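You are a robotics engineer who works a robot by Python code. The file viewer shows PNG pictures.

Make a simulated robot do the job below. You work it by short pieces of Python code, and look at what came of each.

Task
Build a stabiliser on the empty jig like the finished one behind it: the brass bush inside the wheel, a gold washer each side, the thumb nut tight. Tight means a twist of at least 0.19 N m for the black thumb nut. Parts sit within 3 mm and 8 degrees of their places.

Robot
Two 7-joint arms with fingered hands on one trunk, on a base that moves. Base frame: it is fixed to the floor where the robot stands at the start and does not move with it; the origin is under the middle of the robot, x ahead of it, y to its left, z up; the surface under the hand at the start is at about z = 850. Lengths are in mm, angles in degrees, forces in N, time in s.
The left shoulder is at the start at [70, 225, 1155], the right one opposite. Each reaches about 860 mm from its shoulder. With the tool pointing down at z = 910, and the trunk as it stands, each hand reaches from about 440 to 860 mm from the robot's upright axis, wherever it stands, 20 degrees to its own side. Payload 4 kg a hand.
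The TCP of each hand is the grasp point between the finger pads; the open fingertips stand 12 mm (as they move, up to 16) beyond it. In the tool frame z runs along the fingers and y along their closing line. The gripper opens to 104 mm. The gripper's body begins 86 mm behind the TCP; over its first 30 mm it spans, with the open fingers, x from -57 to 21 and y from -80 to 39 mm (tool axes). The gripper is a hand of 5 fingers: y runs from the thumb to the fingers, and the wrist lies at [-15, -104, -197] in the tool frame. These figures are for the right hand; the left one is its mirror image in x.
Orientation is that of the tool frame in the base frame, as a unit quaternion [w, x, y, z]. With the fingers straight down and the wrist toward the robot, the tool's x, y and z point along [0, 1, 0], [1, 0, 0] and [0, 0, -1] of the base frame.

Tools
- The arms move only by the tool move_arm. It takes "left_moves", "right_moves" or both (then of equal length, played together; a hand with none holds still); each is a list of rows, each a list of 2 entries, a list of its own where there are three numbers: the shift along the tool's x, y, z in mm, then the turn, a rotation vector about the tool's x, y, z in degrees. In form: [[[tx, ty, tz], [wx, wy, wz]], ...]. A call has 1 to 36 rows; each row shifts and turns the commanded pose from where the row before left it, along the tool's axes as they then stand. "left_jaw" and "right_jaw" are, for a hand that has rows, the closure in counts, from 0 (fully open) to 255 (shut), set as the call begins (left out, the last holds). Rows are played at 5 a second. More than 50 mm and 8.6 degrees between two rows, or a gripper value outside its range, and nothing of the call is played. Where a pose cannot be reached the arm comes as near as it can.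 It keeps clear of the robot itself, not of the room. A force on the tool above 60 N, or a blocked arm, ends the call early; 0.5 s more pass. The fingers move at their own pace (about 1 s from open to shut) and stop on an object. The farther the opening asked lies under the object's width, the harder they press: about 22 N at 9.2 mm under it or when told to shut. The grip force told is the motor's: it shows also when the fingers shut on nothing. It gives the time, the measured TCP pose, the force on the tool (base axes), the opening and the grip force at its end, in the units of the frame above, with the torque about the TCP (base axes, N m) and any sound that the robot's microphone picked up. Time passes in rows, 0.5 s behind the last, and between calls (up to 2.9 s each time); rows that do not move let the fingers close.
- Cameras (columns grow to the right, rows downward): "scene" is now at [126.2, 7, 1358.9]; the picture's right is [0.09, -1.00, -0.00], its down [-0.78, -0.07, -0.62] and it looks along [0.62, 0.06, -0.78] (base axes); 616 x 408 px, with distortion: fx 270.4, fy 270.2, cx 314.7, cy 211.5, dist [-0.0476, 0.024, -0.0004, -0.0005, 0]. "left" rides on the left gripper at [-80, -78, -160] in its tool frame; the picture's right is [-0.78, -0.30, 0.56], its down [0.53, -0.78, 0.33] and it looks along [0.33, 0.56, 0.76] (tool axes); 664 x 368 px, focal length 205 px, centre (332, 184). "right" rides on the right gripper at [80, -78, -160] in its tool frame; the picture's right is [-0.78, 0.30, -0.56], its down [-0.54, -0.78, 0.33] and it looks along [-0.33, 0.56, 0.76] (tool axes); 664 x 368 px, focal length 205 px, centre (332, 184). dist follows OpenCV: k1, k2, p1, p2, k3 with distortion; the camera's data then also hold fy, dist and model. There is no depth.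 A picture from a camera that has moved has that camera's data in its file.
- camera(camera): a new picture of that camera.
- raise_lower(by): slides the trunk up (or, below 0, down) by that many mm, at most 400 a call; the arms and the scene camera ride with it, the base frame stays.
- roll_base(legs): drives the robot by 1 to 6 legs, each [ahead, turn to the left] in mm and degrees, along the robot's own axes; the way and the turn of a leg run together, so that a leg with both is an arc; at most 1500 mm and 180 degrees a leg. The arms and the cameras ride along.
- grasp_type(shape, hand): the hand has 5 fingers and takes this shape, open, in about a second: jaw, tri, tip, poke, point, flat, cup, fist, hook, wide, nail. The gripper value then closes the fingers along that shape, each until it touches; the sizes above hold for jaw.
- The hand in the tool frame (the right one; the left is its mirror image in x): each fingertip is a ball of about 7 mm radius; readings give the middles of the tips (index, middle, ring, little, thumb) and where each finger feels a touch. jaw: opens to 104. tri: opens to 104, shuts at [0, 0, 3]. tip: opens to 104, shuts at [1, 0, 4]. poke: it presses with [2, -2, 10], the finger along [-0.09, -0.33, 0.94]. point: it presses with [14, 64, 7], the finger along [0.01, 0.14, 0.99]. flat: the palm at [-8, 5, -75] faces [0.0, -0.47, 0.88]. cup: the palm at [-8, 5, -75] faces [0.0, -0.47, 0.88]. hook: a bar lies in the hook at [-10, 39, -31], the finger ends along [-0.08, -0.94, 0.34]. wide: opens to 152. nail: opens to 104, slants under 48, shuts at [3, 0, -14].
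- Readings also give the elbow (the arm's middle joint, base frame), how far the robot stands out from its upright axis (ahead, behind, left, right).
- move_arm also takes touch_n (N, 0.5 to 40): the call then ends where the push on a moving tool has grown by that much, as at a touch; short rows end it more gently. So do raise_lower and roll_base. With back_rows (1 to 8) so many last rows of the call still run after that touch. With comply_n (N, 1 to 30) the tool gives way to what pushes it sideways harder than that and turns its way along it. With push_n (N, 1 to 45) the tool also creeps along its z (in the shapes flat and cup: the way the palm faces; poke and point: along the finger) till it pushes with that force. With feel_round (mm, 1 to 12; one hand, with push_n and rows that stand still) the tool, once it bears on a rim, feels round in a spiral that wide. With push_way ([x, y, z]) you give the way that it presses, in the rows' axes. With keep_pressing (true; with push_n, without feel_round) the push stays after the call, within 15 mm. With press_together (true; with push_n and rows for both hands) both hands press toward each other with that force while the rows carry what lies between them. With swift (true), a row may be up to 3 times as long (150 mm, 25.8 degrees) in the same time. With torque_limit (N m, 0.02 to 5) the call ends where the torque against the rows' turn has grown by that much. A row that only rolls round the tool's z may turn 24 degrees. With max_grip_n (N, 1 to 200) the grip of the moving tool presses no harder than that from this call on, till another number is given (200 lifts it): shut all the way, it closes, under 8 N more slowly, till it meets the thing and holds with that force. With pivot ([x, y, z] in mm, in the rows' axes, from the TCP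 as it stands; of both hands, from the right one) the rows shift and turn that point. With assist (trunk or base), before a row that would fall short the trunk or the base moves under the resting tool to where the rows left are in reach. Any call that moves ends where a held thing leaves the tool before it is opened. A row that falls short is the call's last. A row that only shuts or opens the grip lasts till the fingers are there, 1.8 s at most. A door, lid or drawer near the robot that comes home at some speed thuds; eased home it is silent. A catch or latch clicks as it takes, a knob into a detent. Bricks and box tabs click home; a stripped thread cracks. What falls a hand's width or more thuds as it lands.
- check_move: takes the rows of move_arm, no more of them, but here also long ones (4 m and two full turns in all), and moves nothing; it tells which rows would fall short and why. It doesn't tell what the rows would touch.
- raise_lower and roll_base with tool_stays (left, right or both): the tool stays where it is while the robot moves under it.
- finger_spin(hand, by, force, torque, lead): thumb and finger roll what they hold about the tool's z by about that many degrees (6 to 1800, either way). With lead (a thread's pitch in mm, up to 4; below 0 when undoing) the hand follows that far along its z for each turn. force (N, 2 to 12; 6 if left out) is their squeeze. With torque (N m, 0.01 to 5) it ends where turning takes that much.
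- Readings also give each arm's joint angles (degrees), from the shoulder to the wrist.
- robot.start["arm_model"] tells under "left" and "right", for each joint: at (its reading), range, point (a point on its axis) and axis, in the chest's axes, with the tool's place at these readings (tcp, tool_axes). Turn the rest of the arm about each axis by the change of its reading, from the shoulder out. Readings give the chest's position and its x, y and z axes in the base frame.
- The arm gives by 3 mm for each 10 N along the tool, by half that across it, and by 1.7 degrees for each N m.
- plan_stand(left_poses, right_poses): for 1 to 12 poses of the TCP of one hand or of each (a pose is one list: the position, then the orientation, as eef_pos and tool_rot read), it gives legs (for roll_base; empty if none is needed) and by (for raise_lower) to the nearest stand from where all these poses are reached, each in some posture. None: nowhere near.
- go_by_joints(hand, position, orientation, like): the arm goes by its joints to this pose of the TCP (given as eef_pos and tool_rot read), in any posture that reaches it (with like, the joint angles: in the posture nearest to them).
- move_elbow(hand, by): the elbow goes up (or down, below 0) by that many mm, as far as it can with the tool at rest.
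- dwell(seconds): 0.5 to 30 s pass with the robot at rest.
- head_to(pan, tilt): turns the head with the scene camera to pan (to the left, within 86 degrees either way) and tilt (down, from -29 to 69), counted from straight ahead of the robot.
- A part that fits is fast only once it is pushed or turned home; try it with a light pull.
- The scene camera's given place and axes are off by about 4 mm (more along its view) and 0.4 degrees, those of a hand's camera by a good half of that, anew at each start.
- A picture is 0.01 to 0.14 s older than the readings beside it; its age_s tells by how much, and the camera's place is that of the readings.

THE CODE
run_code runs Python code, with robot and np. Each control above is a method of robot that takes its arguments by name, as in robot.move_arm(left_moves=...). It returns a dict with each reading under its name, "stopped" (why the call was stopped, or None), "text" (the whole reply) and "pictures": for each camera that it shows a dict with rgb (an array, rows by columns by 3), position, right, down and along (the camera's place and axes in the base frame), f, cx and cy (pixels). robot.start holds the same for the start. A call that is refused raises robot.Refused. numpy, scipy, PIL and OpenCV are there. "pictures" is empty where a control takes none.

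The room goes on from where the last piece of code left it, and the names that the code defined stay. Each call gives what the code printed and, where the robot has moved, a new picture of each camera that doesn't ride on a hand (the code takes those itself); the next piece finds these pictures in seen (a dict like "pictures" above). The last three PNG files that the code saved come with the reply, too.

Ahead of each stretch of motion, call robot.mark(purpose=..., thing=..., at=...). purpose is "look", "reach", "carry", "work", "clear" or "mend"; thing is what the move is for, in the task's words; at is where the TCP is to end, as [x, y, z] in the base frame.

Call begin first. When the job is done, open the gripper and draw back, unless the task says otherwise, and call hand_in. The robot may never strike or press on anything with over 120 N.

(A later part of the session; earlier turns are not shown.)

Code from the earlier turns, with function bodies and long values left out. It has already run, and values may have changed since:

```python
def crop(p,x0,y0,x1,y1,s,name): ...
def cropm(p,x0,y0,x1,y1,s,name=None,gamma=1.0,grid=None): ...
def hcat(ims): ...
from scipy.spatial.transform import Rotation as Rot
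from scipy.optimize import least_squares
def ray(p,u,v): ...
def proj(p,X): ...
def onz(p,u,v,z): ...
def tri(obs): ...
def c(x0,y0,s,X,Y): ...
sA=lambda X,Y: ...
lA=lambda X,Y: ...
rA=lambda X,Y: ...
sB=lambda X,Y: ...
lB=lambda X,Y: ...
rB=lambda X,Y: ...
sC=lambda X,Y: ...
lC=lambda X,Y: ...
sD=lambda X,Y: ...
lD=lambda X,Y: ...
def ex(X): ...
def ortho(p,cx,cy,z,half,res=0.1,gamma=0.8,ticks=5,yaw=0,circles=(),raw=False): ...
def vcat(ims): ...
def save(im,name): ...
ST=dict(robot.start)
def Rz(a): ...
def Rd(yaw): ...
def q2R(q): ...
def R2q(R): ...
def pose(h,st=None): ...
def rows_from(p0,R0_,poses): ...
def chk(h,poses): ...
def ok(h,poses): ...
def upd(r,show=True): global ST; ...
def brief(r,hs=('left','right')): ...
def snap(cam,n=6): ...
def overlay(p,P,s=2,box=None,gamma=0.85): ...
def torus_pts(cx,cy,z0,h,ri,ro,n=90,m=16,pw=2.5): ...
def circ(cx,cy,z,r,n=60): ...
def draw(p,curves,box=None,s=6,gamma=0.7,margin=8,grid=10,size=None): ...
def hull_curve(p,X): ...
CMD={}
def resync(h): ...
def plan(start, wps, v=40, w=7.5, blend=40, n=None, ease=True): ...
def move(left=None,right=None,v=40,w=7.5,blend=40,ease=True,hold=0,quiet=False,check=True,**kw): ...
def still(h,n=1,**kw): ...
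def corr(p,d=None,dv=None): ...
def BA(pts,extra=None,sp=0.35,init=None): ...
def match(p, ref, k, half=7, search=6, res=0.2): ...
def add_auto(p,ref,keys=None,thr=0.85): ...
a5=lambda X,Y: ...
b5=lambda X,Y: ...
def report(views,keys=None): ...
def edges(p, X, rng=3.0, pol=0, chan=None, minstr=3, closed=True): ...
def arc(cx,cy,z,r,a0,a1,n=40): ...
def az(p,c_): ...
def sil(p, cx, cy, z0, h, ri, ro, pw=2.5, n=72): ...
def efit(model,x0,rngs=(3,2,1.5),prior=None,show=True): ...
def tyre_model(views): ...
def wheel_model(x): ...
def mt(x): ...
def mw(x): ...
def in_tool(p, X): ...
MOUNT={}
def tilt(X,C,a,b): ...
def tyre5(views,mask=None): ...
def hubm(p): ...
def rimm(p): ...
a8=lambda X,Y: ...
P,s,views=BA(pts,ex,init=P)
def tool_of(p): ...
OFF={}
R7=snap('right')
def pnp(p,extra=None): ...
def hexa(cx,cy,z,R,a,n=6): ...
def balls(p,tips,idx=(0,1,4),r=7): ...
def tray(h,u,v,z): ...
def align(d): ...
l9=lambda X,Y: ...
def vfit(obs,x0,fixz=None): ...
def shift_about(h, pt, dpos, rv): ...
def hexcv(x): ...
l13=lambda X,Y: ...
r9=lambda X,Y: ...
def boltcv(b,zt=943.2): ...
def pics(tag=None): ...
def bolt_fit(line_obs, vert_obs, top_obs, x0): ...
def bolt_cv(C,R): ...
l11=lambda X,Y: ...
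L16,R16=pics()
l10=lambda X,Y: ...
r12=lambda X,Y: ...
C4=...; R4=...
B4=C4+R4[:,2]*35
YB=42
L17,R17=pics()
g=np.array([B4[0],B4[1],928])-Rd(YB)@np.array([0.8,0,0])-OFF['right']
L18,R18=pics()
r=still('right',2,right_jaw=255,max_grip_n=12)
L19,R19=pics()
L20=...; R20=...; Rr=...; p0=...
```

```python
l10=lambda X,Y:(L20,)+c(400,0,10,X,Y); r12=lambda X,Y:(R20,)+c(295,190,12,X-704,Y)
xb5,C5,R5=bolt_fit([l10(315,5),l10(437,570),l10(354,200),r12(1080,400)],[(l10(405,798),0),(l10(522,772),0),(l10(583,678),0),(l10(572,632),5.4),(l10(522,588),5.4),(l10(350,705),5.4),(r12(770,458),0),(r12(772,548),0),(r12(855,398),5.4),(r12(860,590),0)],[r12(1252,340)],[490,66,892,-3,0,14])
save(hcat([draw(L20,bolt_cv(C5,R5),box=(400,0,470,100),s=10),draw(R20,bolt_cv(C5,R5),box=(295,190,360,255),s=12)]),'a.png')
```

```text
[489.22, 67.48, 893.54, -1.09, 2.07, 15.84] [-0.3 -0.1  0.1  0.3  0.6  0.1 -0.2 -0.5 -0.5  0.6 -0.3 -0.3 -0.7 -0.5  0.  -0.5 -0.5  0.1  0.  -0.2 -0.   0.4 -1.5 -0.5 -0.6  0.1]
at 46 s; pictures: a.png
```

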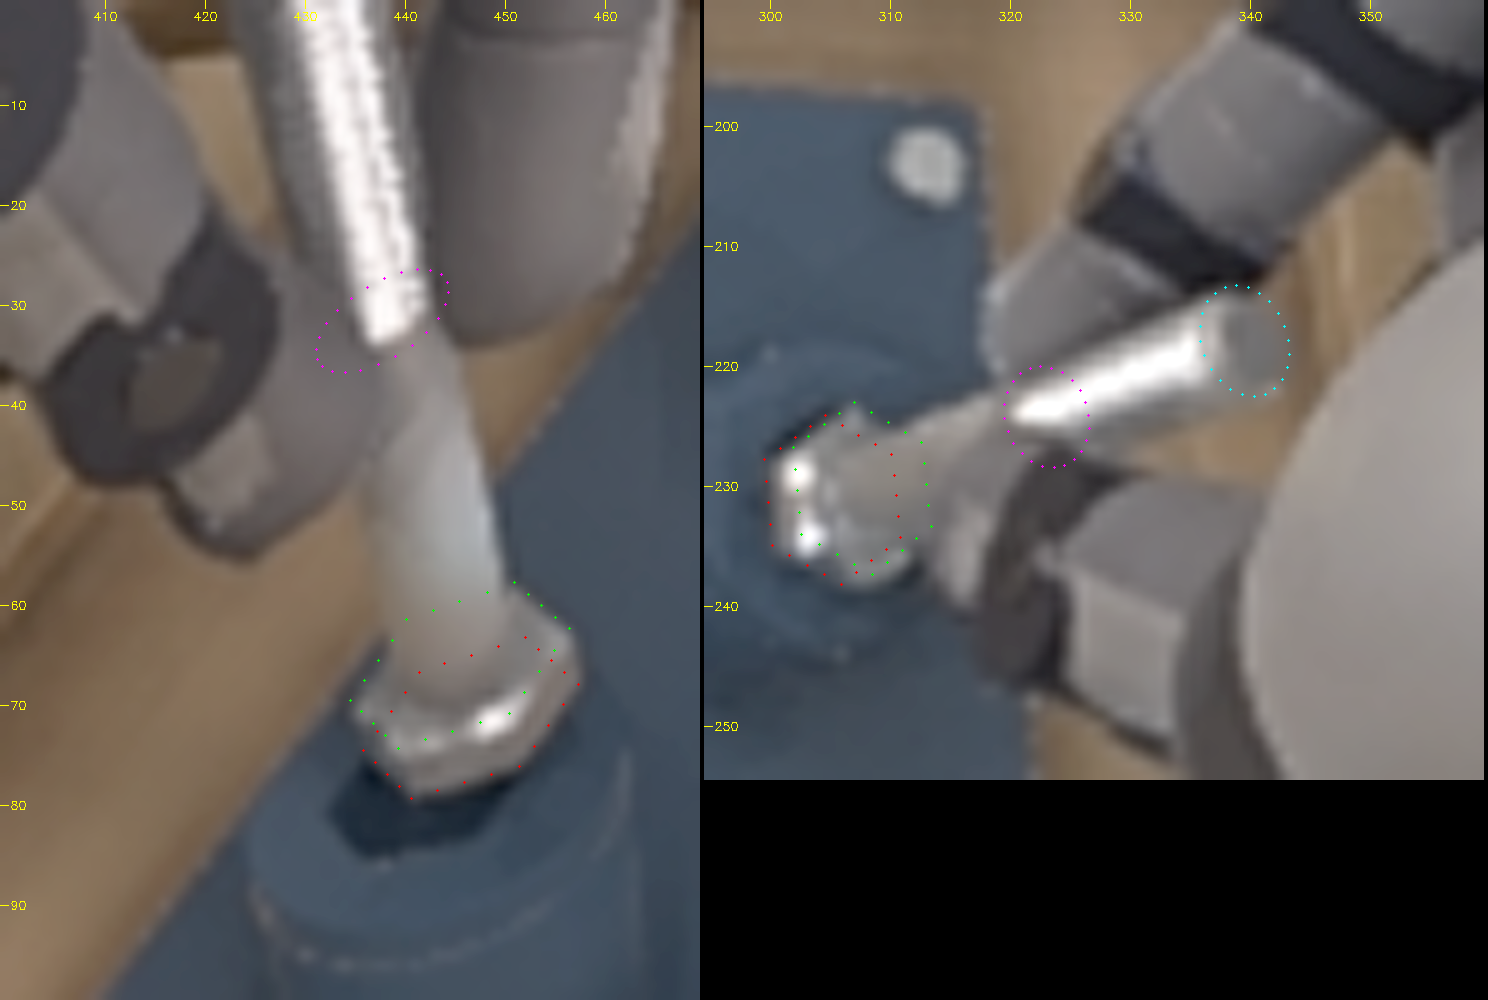

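```python
OFF['right']=tool_of(R20)[0]-CMD['right'][0]
tgt=shift_about('right',C5,[3.2,0.9,-3.6],[1.1,-2.1,-2])
move(right=[tgt],v=2.5,w=2,ease=False)
L21,R21=pics()
Ce=np.array([492.67,68.27,889.7]); Re=Rz(13.5)
save(hcat([draw(L21,bolt_cv(Ce,Re),box=(410,10,470,100),s=12),draw(R21,bolt_cv(Ce,Re),box=(295,205,350,250),s=14)]),'a.png')
```

```text
stopped: None
t: 46.4 | right joints allow a turn about the tool's z of: [130.0, -10.0]
right pos [493.3  65.7 930.3] rot [ 0.1 -2.1 44.3] F [-0.9, 0.0, -0.5] T [0.03, 0.0, -0.02] w 2.5 gf 11.5 tip
   tips [[1.1, 6.7, 3.5], [-7.6, -3.9, -57.3], [-25.3, -5.2, -64.5], [-37.4, -5.8, -69.7], [0.2, -11.3, 3.2]] q [70.1, 16.2, -69.6, 93.1, -126.9, 70.2, -152.6]
    right_touch: [[0.7, 1.7, 4.1], -, -, -, [0.2, -4.9, 2.9]]
   meas-cmd [-2.  -1.1  0.8]
jig s1 0.99 [-1.  -0.2  0. ]; jig s2 0.99 [-1.   0.2  0. ]; jig s4 0.99 [-1.2  0.6  0. ]; br hole1 0.98 [-1.6  0.4  0. ]; br hole2 0.9 [-1.8  0.2  0. ]; 
pnp n 5 [0.75, 0.04, 0.32, -0.02, -0.03, 0.07] rms px 0.14
jig s1 0.98 [0.6 0.8 0. ]; jig s2 0.99 [0.4 1.  0. ]; jig s4 0.99 [0.6 1.4 0. ]; 
pnp n 3 [-0.57, -0.9, 0.37, -0.04, 0.02, -0.01] rms px 0.13
at 47 s; pictures: scene, a.png
```

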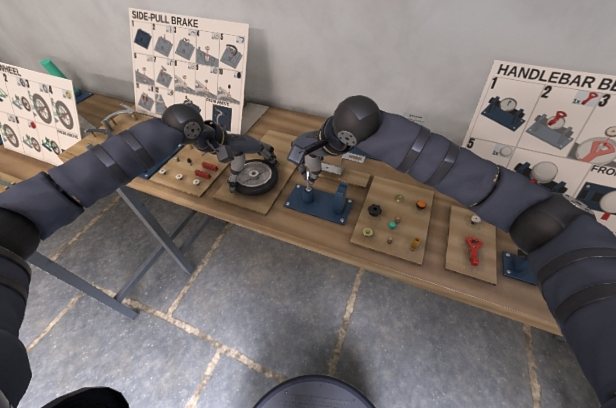

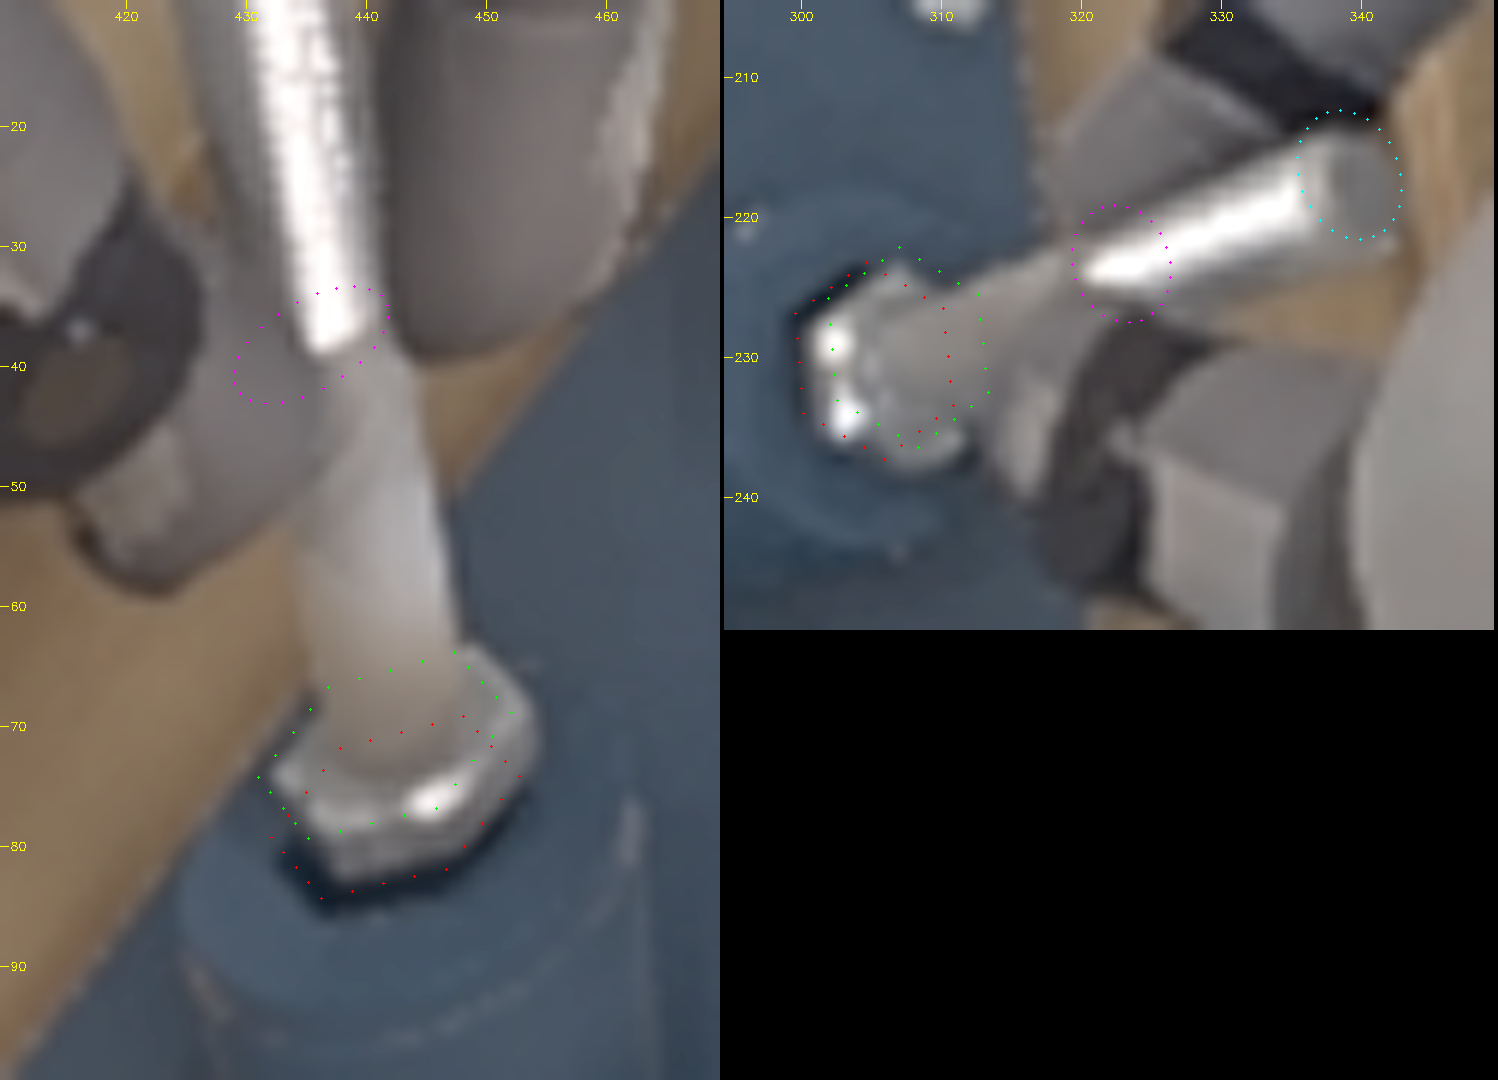

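```python
def solve_shift(X,obs):
    s=least_squares(lambda d:np.concatenate([proj(corr(p),X+d)[0]-proj(corr(p),X)[0]-np.array(e) for p,e in obs]),np.zeros(3)); print('offset',np.round(s.x,2),np.round(s.fun,2)); return s.x
np.set_printoptions(precision=2)
d=solve_shift(Ce,[(L21,(1.2,-0.9)),(R21,(0.45,0.65))])
p0,Rr=CMD['right']
robot.mark(purpose='carry',thing='bolt into the jig pocket',at=(p0+[-d[0],-d[1],-8]).tolist())
move(right=[(p0+[-d[0],-d[1],-0.5],Rr),(p0+[-d[0],-d[1],-10.5],Rr)],v=1.6,blend=0,ease=False,touch_n=4)
L22,R22=pics()
Ce=np.array([492.67,68.27,882.5])
save(hcat([draw(L22,bolt_cv(Ce,Re)[1:],box=(410,10,470,100),s=12),draw(R22,bolt_cv(Ce,Re)[1:],box=(295,205,350,250),s=14)]),'a.png')
```

```text
offset [-0.48 -0.74  0.3 ] [-0.3  -0.18 -0.45  0.1 ]
stopped: stopped in row 7 (right hand): the force on the tool changed by as much as was asked; the commanded pose now lies on the row's line, as far along as the tool got
t: 48.6 | right joints allow a turn about the tool's z of: [130.0, -10.0] | stopped in row 7 (right hand): the force on the tool changed by as much as was asked; the commanded pose now lies on the row's line, as far along as the tool got
right pos [494.7  67.5 923.8] rot [ 0.08 -2.08 44.09] F [0.6, -0.3, 1.0] T [0.03, 0.0, -0.02] w 2.9 gf 12.3 tip
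   tips [[1.1, 6.7, 3.5], [-7.6, -3.9, -57.3], [-24.7, -5.1, -65.7], [-37.4, -5.8, -69.7], [0.4, -10.1, 3.0]] q [69.7, 16.1, -70.2, 92.8, -127.7, 69.6, -152.2]
    right_touch: [[0.9, 2.2, 4.4], -, -, -, [0.6, -4.9, 2.4]]
   meas-cmd [0. 0. 0.]
jig s1 0.99 [ 2. -2.  0.]; jig s2 1.0 [ 1.6 -1.8  0. ]; jig s4 0.99 [ 1.8 -1.8  0. ]; br hole1 1.0 [ 1.8 -1.6  0. ]; 
pnp n 4 [-1.49, 1.64, -0.07, 0.01, 0.04, -0.04] rms px 0.12
jig s1 0.99 [0.2 0.6 0. ]; jig s2 0.99 [0.  0.6 0. ]; jig s4 0.99 [0.4 0.8 0. ]; 
pnp n 3 [-0.3, -0.53, 0.27, -0.02, 0.01, -0.03] rms px 0.1
at 49 s; pictures: scene, a.png
```

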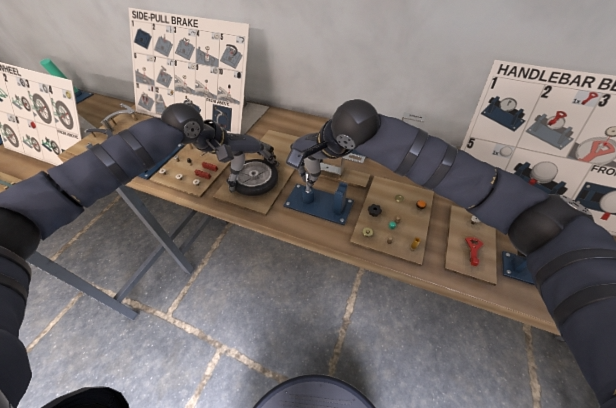

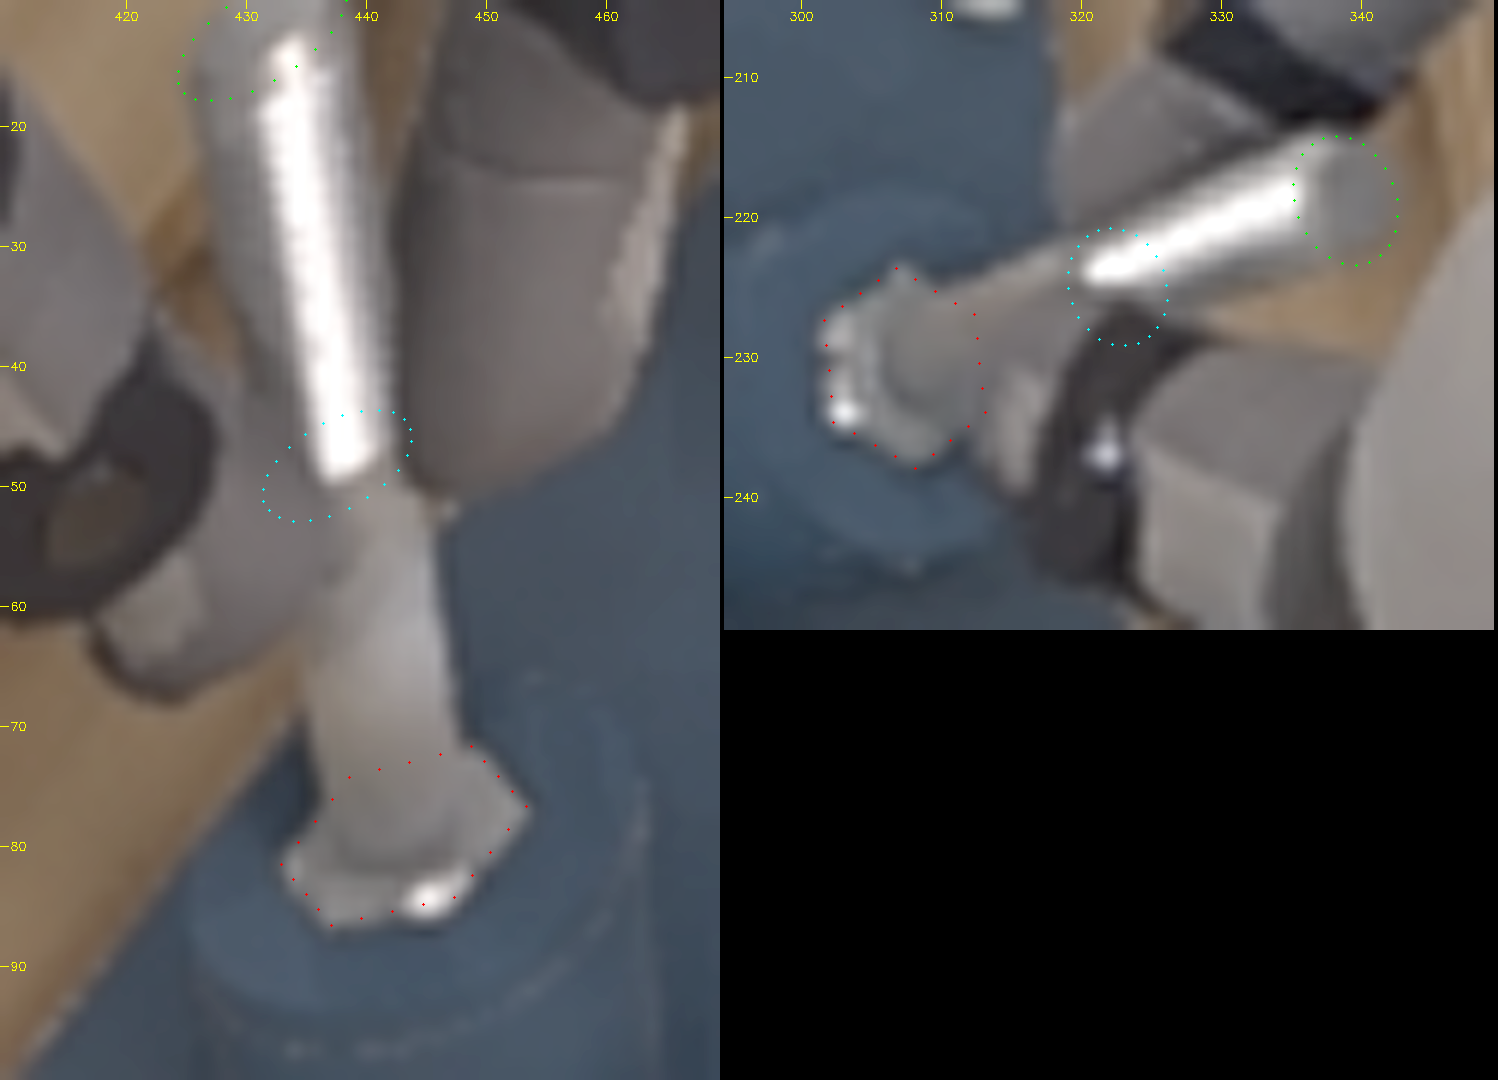

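```python
robot.mark(purpose='work',thing='push the bolt home',at=CMD['right'][0].tolist())
way=(pose('right')[1].T@np.array([0,0,-1.])).round(4).tolist()
r=still('right',7,push_n=12,push_way=way)
L23,R23=pics()
save(hcat([draw(L23,bolt_cv(Ce,Re)[1:],box=(410,10,470,100),s=12),draw(R23,bolt_cv(Ce,Re)[1:],box=(295,205,350,250),s=14)]),'a.png')
```

```text
stopped: None
t: 50.5 | right joints allow a turn about the tool's z of: [130.0, -10.0]
right pos [492.3  69.5 920.5] rot [ 0.08 -2.41 44.05] F [0.3, 1.2, 9.4] T [-0.01, -0.02, 0.0] w 2.5 gf 12.5 tip
   tips [[1.7, 6.4, 3.7], [-7.6, -3.9, -57.3], [-24.7, -5.1, -65.7], [-37.4, -5.8, -69.7], [-0.3, -11.9, 3.6]] q [69.3, 16.2, -70.4, 92.9, -128.1, 69.0, -152.1]
    right_mean force: [0.01, -0.96, 8.85]
    right_touch: [[0.6, 2.1, 4.3], -, -, -, [0.2, -5.5, 3.1]]
jig s1 0.99 [0.  0.8 0. ]; jig s2 1.0 [-0.2  1.   0. ]; jig s4 0.99 [0.  1.8 0. ]; br hole1 1.0 [-1.   1.2  0. ]; 
pnp n 4 [-0.07, -0.39, 0.69, -0.05, 0.01, 0.0] rms px 0.14
jig s1 0.99 [-0.2  0.4  0. ]; jig s2 0.99 [-0.4  0.6  0. ]; jig s4 0.99 [0.  0.6 0. ]; 
pnp n 3 [0.03, -0.43, 0.18, -0.01, -0.01, -0.02] rms px 0.11
at 51 s; pictures: scene, a.png
```

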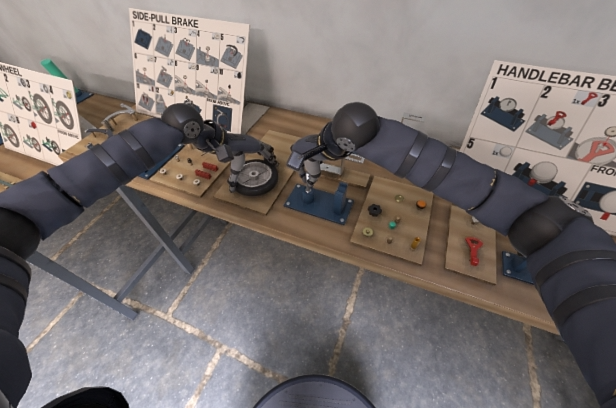

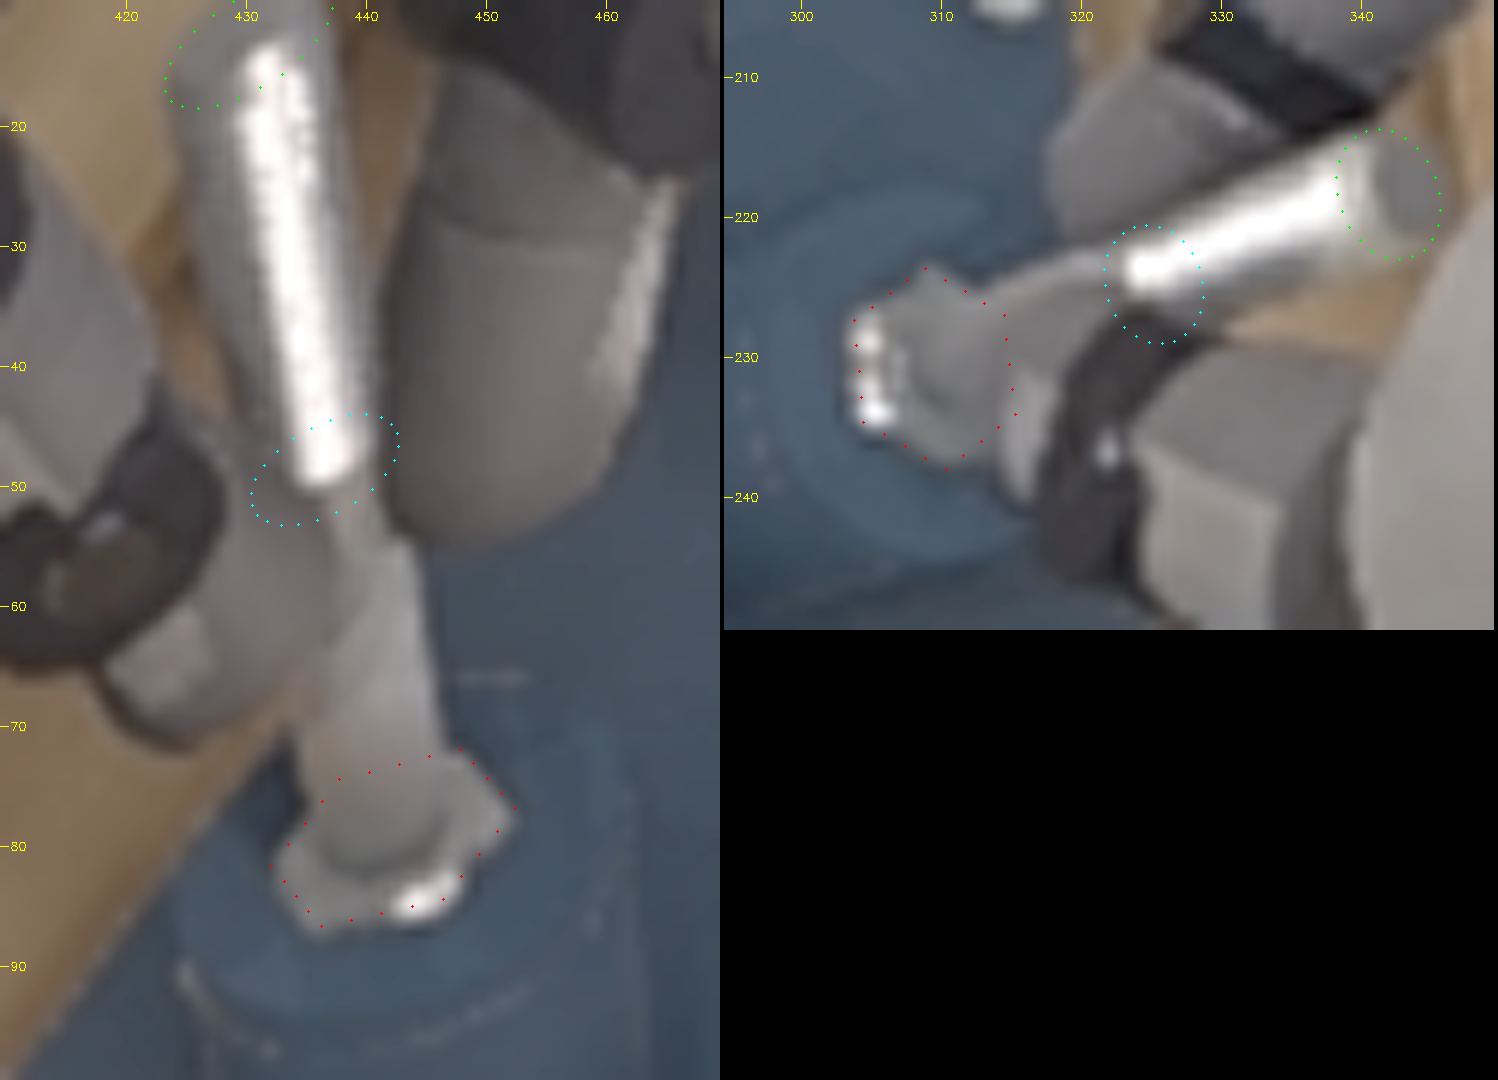

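```python
robot.mark(purpose='clear',thing='bolt',at=(CMD['right'][0]+[0,0,50]).tolist())
r=still('right',2,right_jaw=170); resync('right')
L24,R24=pics()
save(hcat([draw(L24,bolt_cv(Ce,Re)[1:],box=(405,0,470,100),s=11),draw(R24,bolt_cv(Ce,Re)[1:],box=(298,200,358,250),s=14)]),'a.png')
```

```text
stopped: None
t: 53.4 | right joints allow a turn about the tool's z of: [130.0, -10.0]
right pos [494.4  68.2 921.6] rot [ 0.08 -2.41 44.05] F [0.1, 0.1, -0.6] T [0.0, 0.0, -0.03] w 35.4 gf 0.1 tip
   tips [[0.6, 24.7, 4.2], [-7.9, -4.6, -47.4], [-25.1, -6.9, -56.2], [-35.8, -8.6, -62.2], [0.4, -25.8, 3.1]] q [69.5, 16.2, -70.4, 93.0, -128.1, 69.1, -152.0]
    right_mean force: [0.04, 0.1, 0.1]
jig s1 0.99 [ 1.6 -2.4  0. ]; jig s2 0.99 [ 1. -2.  0.]; jig s4 1.0 [ 1.  -2.6  0. ]; br hole1 0.99 [ 1.6 -2.2  0. ]; 
pnp n 4 [-0.77, 1.58, -0.56, 0.04, 0.03, -0.01] rms px 0.12
jig s1 0.99 [-0.2  0.8  0. ]; jig s2 0.98 [-0.6  0.6  0. ]; jig s4 0.99 [0.  0.8 0. ]; 
pnp n 3 [0.05, -0.57, 0.26, -0.02, -0.01, -0.04] rms px 0.14
at 53 s; pictures: scene, a.png
```

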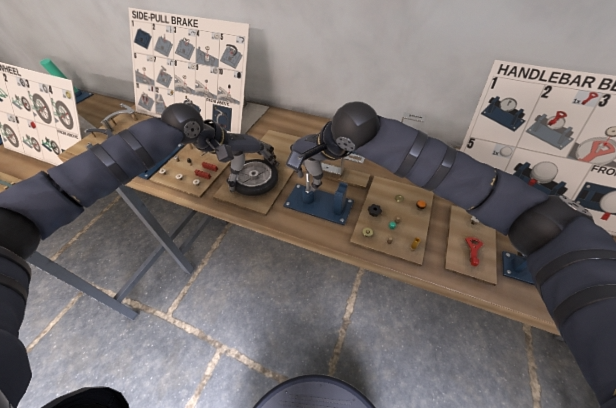

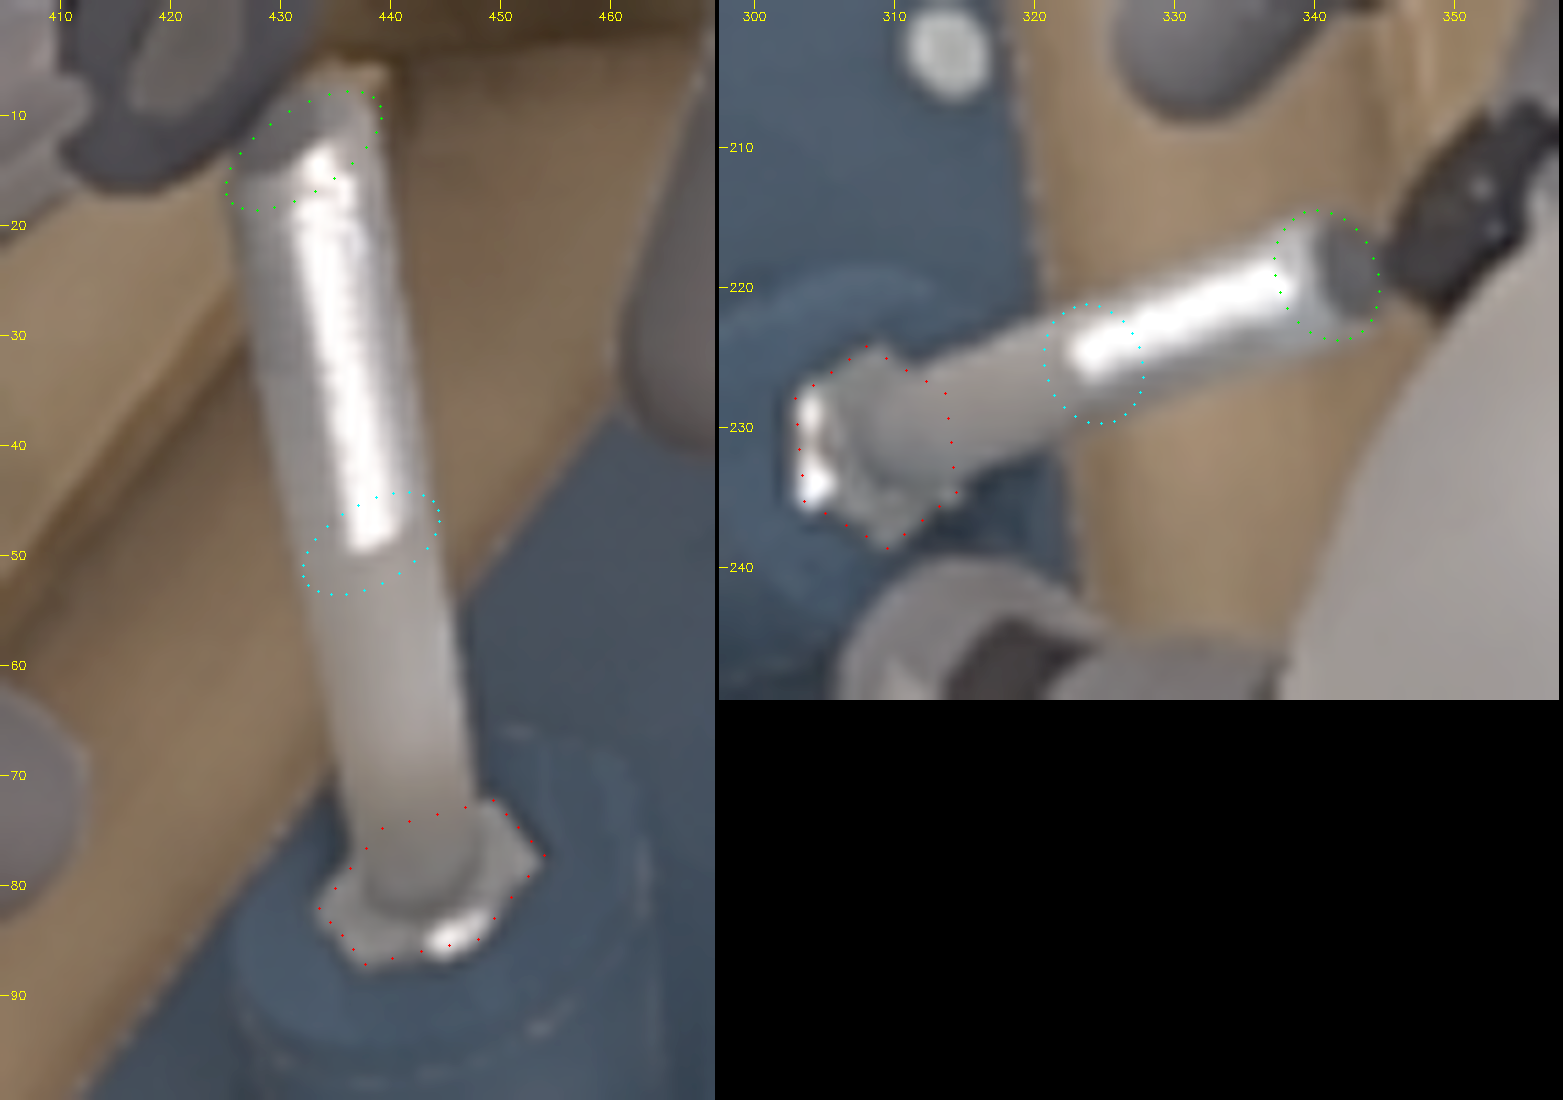

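```python
BT,e=tri([(corr(L24),430.5,11.2),(corr(R24),342.3,218.7)]); print('bolt top',BT,e)
OFF['right']=np.array([-1.0,0.5,0.0])
p0,Rr=CMD['right']
W1=np.array([400.7,-71.9,867.1]); YW=10
gw=W1+[0,0,3.7]-Rd(YW)@np.array([0.1,0.9,0])-OFF['right']
robot.mark(purpose='reach',thing='gold washer',at=gw.tolist())
move(right=[(p0+[0,0,52],Rr),(np.array([440,-10,985.]),Rd(25)),(gw+[0,0,80],Rd(YW))],v=28,blend=12)
r=upd(robot.grasp_type(shape='tri',hand='right'))
move(right=[(gw+[0,0,22],Rd(YW))],v=14,right_jaw=165)
R25=snap('right')
add_auto(R25,R7,keys=['washer1','nut','jig s3','jig s4','socket','jig s1','jig s2'],thr=0.85); pnp(R25)
def ringm(p,r_in=None,r_out=None,a=(0,354),n=60):
    def m(x):
        out=[]
        if r_out: out.append((p,arc(x[0],x[1],x[2],x[3],*a,n),0,None,3,np.array(x[:3])))
        if r_in: out.append((p,arc(x[0],x[1],x[2],x[4],*a,n),0,None,3,np.array(x[:3])))
        return out
    return m
save(hcat([draw(R25,[circ(*P['washer1'],11,30),circ(*P['washer1'],4.4,16)]+balls(R25,ST['right_fingertips']),box=(290,180,360,270),s=10),ortho(R25,*P['washer1'],15,0.04,circles=(4.4,11))]),'a.png')
save(overlay(R25,P,2),'b.png')
```

```text
bolt top [493.28  68.22 944.65] [[0.1, 0.1], [0.2, -0.1]]
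stopped: None
t: 56.2 | right joints allow a turn about the tool's z of: [300.0, -50.0]
right pos [400.9 -72.7 942.7] rot [0.16 0.32 9.9 ] F [0.2, -0.2, -0.1] T [-0.01, 0.0, 0.01] w 35.4 gf 0.1 tip
   tips [[0.6, 24.7, 4.2], [-8.4, -4.0, -47.0], [-25.1, -6.9, -56.2], [-35.8, -8.6, -62.2], [0.4, -25.8, 3.1]] q [66.8, 35.4, -67.9, 126.9, -136.3, 96.1, -111.0]
   meas-cmd [ 0.07 -0.05 -8.1 ]
stopped: None
t: 58.9 | right joints allow a turn about the tool's z of: [290.0, -50.0]
right pos [399.7 -72.8 886.1] rot [ 0.16  0.49 10.07] F [-0.3, 0.4, 0.3] T [-0.01, 0.01, 0.01] w 35.8 gf 0.0 tri
   tips [[8.8, 23.8, 3.0], [-9.1, 23.1, 2.4], [-25.1, -6.9, -56.2], [-35.8, -8.6, -62.2], [-0.6, -22.9, 2.1]] q [61.1, 36.8, -73.2, 125.4, -144.4, 89.7, -110.3]
   meas-cmd [-1.13 -0.15 -6.7 ]
jig s3 0.98 [1.  0.2 0. ]; jig s4 0.95 [0.8 0.4 0. ]; jig s2 0.97 [1.2 0.4 0. ]; 
pnp n 3 [-0.64, -0.23, -0.15, -0.02, 0.03, 0.02] rms px 0.09
at 59 s; pictures: scene, a.png, b.png
```

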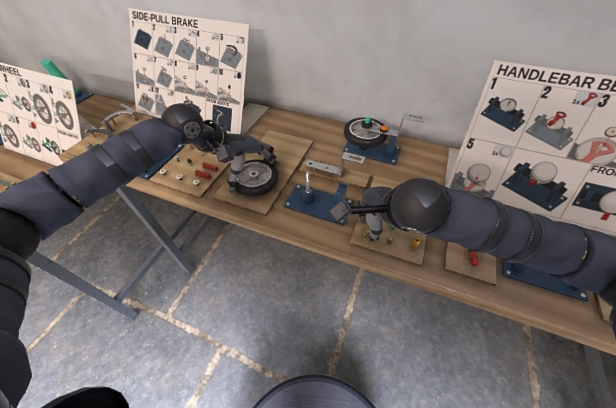

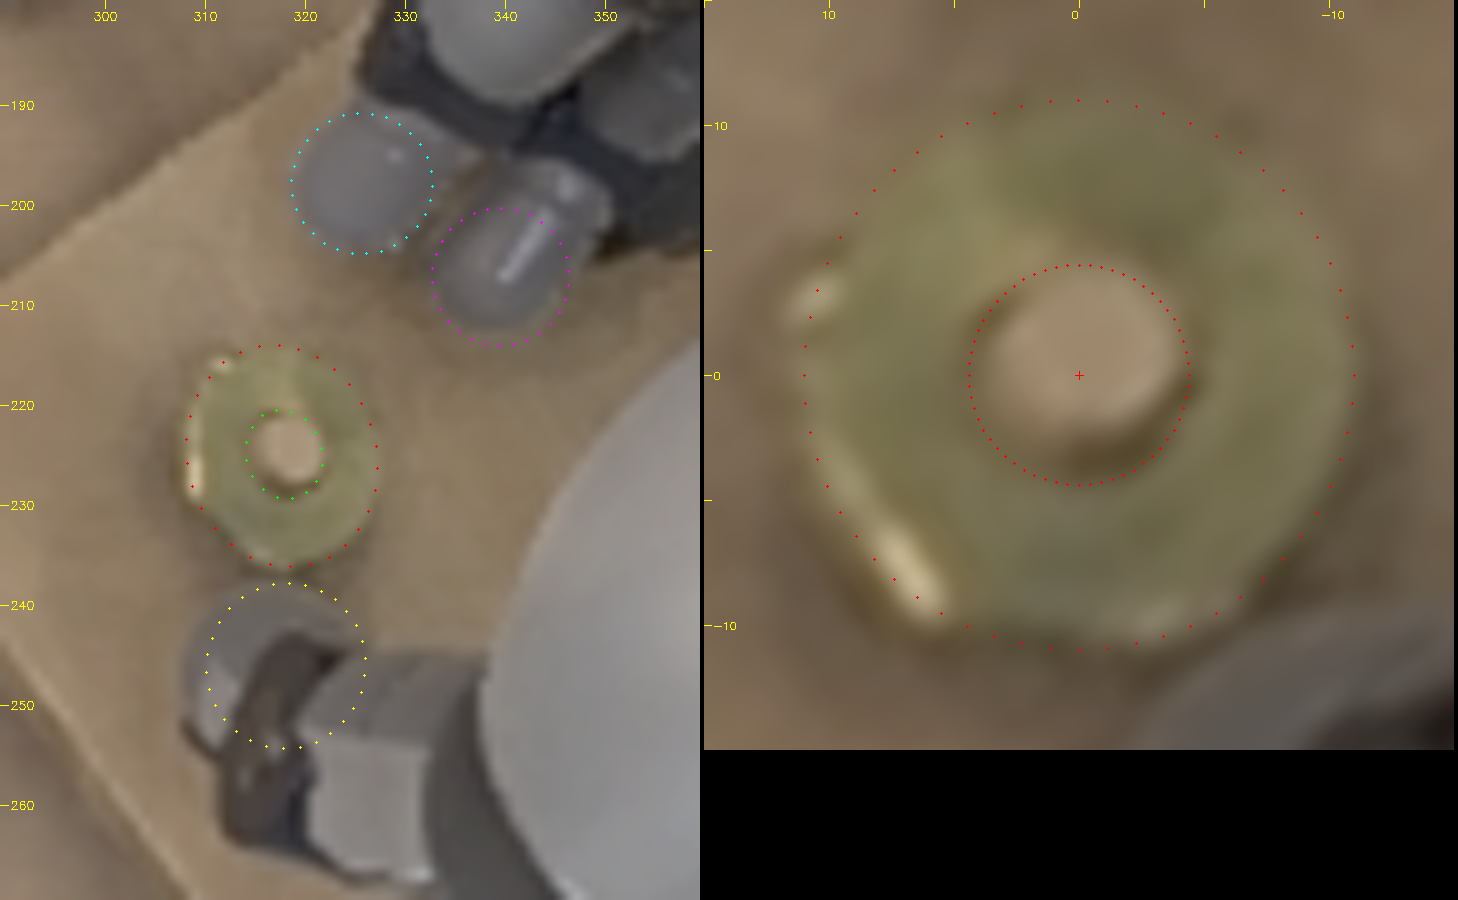

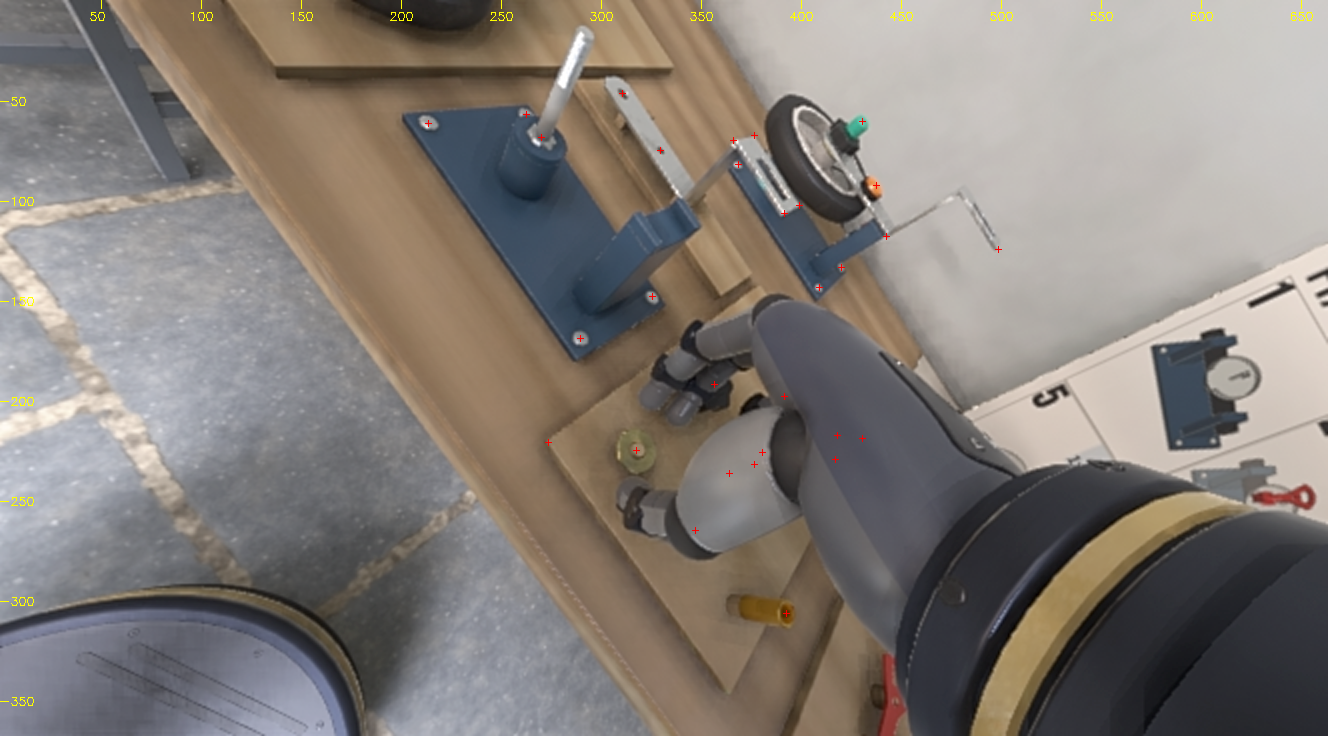

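```python
def reoff(h,p):
    T_,R_=tool_of(p); CMD[h]=(T_.copy(),CMD[h][1]); OFF[h]=np.zeros(3); print('tool',T_,'reading',pose(h)[0],'rot err',np.degrees(Rot.from_matrix(R_@CMD[h][1].T).as_rotvec()))
reoff('right',R25)
gw=W1+[0,0,3.3]-Rd(YW)@np.array([-0.1,0.7,0])
move(right=[(gw,Rd(YW))],v=7)
R26=snap('right'); add_auto(R26,R25,keys=['jig s3','jig s4','jig s2'],thr=0.85); pnp(R26)
print('washer in tool',in_tool(R26,W1))
it=in_tool(R26,W1)
if np.abs(it-[0,0.7,3.3]).max()<1.3:
    r=still('right',2,right_jaw=255,max_grip_n=7)
R27=snap('right'); R27['dv']=R26['dv']+np.r_[R26['position']-R27['position'],0,0,0]
save(hcat([draw(p_,[circ(*P['washer1'],11,30),circ(*P['washer1'],4.4,16)],box=(295,190,355,255),s=12) for p_ in (R26,R27)]),'a.png')
```

```text
tool [400.38 -72.4  884.58] reading [399.7 -72.8 886.1] rot err [ 0.21  0.41 -0.13]
stopped: None
t: 59.9 | right joints allow a turn about the tool's z of: [290.0, -50.0]
right pos [399.8 -73.1 871.5] rot [0.16 0.49 9.98] F [-1.1, -0.4, -0.2] T [0.02, -0.02, 0.03] w 35.9 gf 0.1 tri
   tips [[7.7, 24.7, 4.2], [-7.8, 25.0, 3.4], [-25.3, -6.9, -55.0], [-35.9, -7.9, -60.7], [0.7, -26.4, 1.8]] q [59.4, 36.7, -73.6, 124.8, -146.4, 88.7, -110.4]
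   meas-cmd [-0.19 -1.18  1.1 ]
jig s3 0.99 [-0.8  0.6  0. ]; jig s4 0.98 [-1.   0.8  0. ]; jig s2 0.99 [-1.2  0.6  0. ]; 
pnp n 3 [0.75, -0.6, 0.11, -0.01, -0.02, -0.03] rms px 0.1
washer in tool [-0.15  0.95  4.03]
stopped: None
t: 61.4 | right joints allow a turn about the tool's z of: [290.0, -50.0]
right pos [399.7 -73.  871.2] rot [0.16 0.49 9.98] F [-0.7, -0.1, 0.1] T [0.01, -0.01, 0.0] w 10.7 gf 3.0 tri
   tips [[7.8, 9.6, 2.6], [-8.6, 8.6, 2.9], [-25.2, -7.2, -58.2], [-36.2, -8.0, -63.7], [0.6, -10.8, 2.7]] q [59.4, 36.7, -73.6, 124.8, -146.4, 88.7, -110.4]
    right_mean force: [0.07, 0.09, -0.1]
    right_touch: [-, [-4.6, 3.2, 2.3], -, -, [-0.1, -3.3, 3.7]]
at 61 s; pictures: scene, a.png
```

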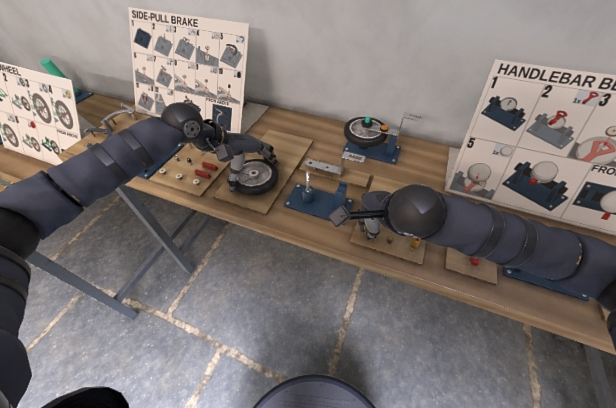

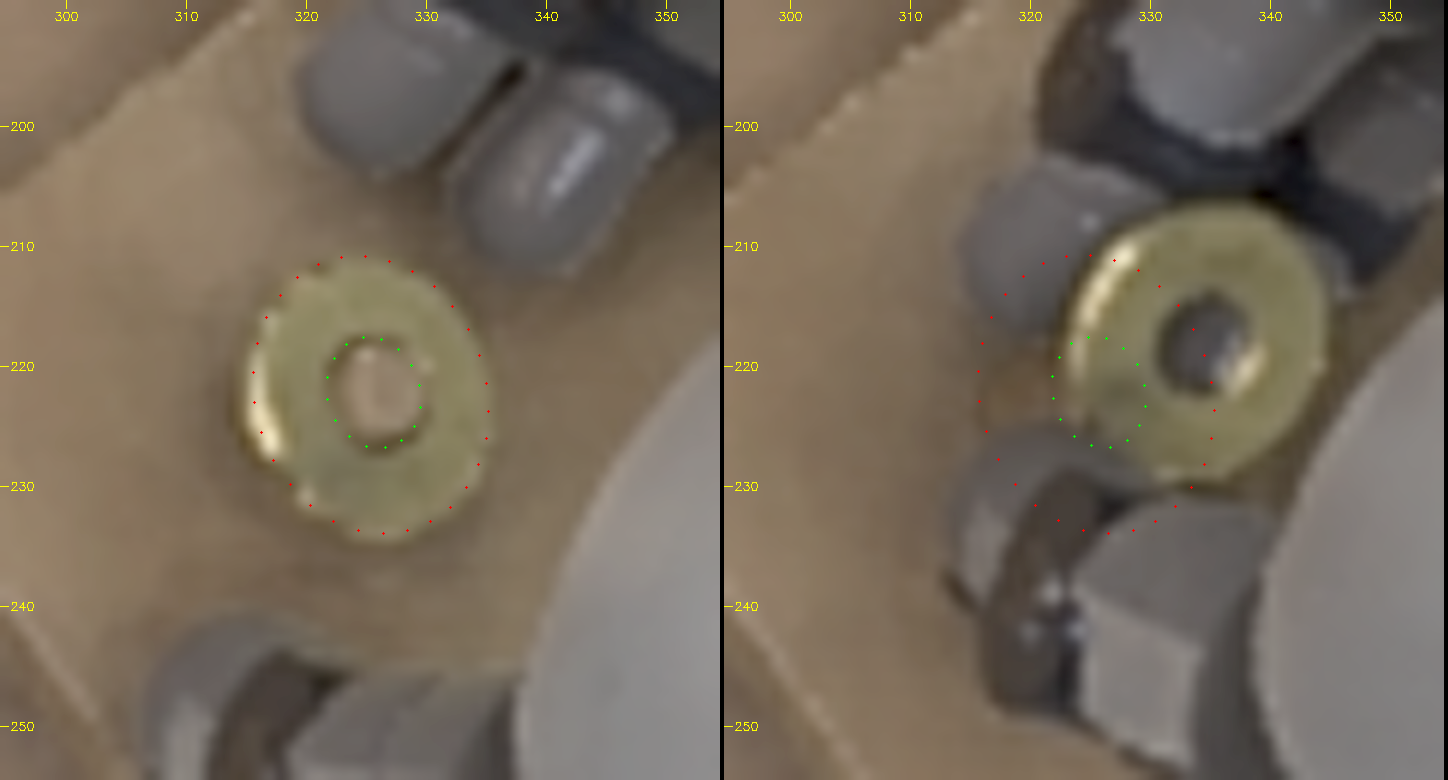

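```python
def toolview(p):
    q=dict(MOUNT[p['cam']]); q['rgb']=p['rgb']; return q
YCH=[0.3,0.9,-1.2]
def ring3(p,ro=11,ri=4.4,chan=YCH,a=(0,354)):
    def m(x):
        C=np.array(x[:3]); return [(p,tilt(arc(*C,ro,*a,60),C,x[3],x[4]),-1,chan,1.5,C),(p,tilt(circ(*C,ri,40),C,x[3],x[4]),1,chan,1.5,C)]
    return m
T26=toolview(R26); T27=toolview(R27)
x26=efit(lambda x:ring3(T26,x[3],x[4])([x[0],x[1],x[2],0,0]),[0,1,3,11,4.4],rngs=(2,1.5),prior=lambda x:[(x[2]-3.5)*5])
out=[]
for t0 in ([-20,0],[0,20],[20,20],[-20,-20],[0,-20]):
    x=efit(ring3(T27,x26[3],x26[4]),[*tray('right',334.5,218,-12),*t0],rngs=(2.5,1.5,1.2)); out.append(x)
save(hcat([draw(T27,[m[1] for m in ring3(T27,x26[3],x26[4])(x)],box=(310,198,352,240),s=14) for x in out[:2]]),'a.png')
S27=snap('scene'); cropm(S27,345,205,405,255,14,'b.png',0.7,10)
```

```text
fit [-0.52, 0.81, 3.5, 11.45, 5.14] rms 0.31 n [60, 34]
fit [-6.2, 8.64, 1.25, -31.91, 3.05] rms 0.54 n [59, 20]
fit [-6.96, 8.9, 0.62, -19.97, 9.78] rms 0.64 n [47, 29]
fit [-7.58, 9.26, 2.65, -3.99, 17.39] rms 0.64 n [32, 38]
fit [-5.65, 8.02, 0.22, -31.53, 3.93] rms 0.51 n [59, 18]
fit [-5.7, 8.06, 0.27, -31.23, 3.97] rms 0.51 n [59, 18]
at 61 s; pictures: a.png, b.png
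```

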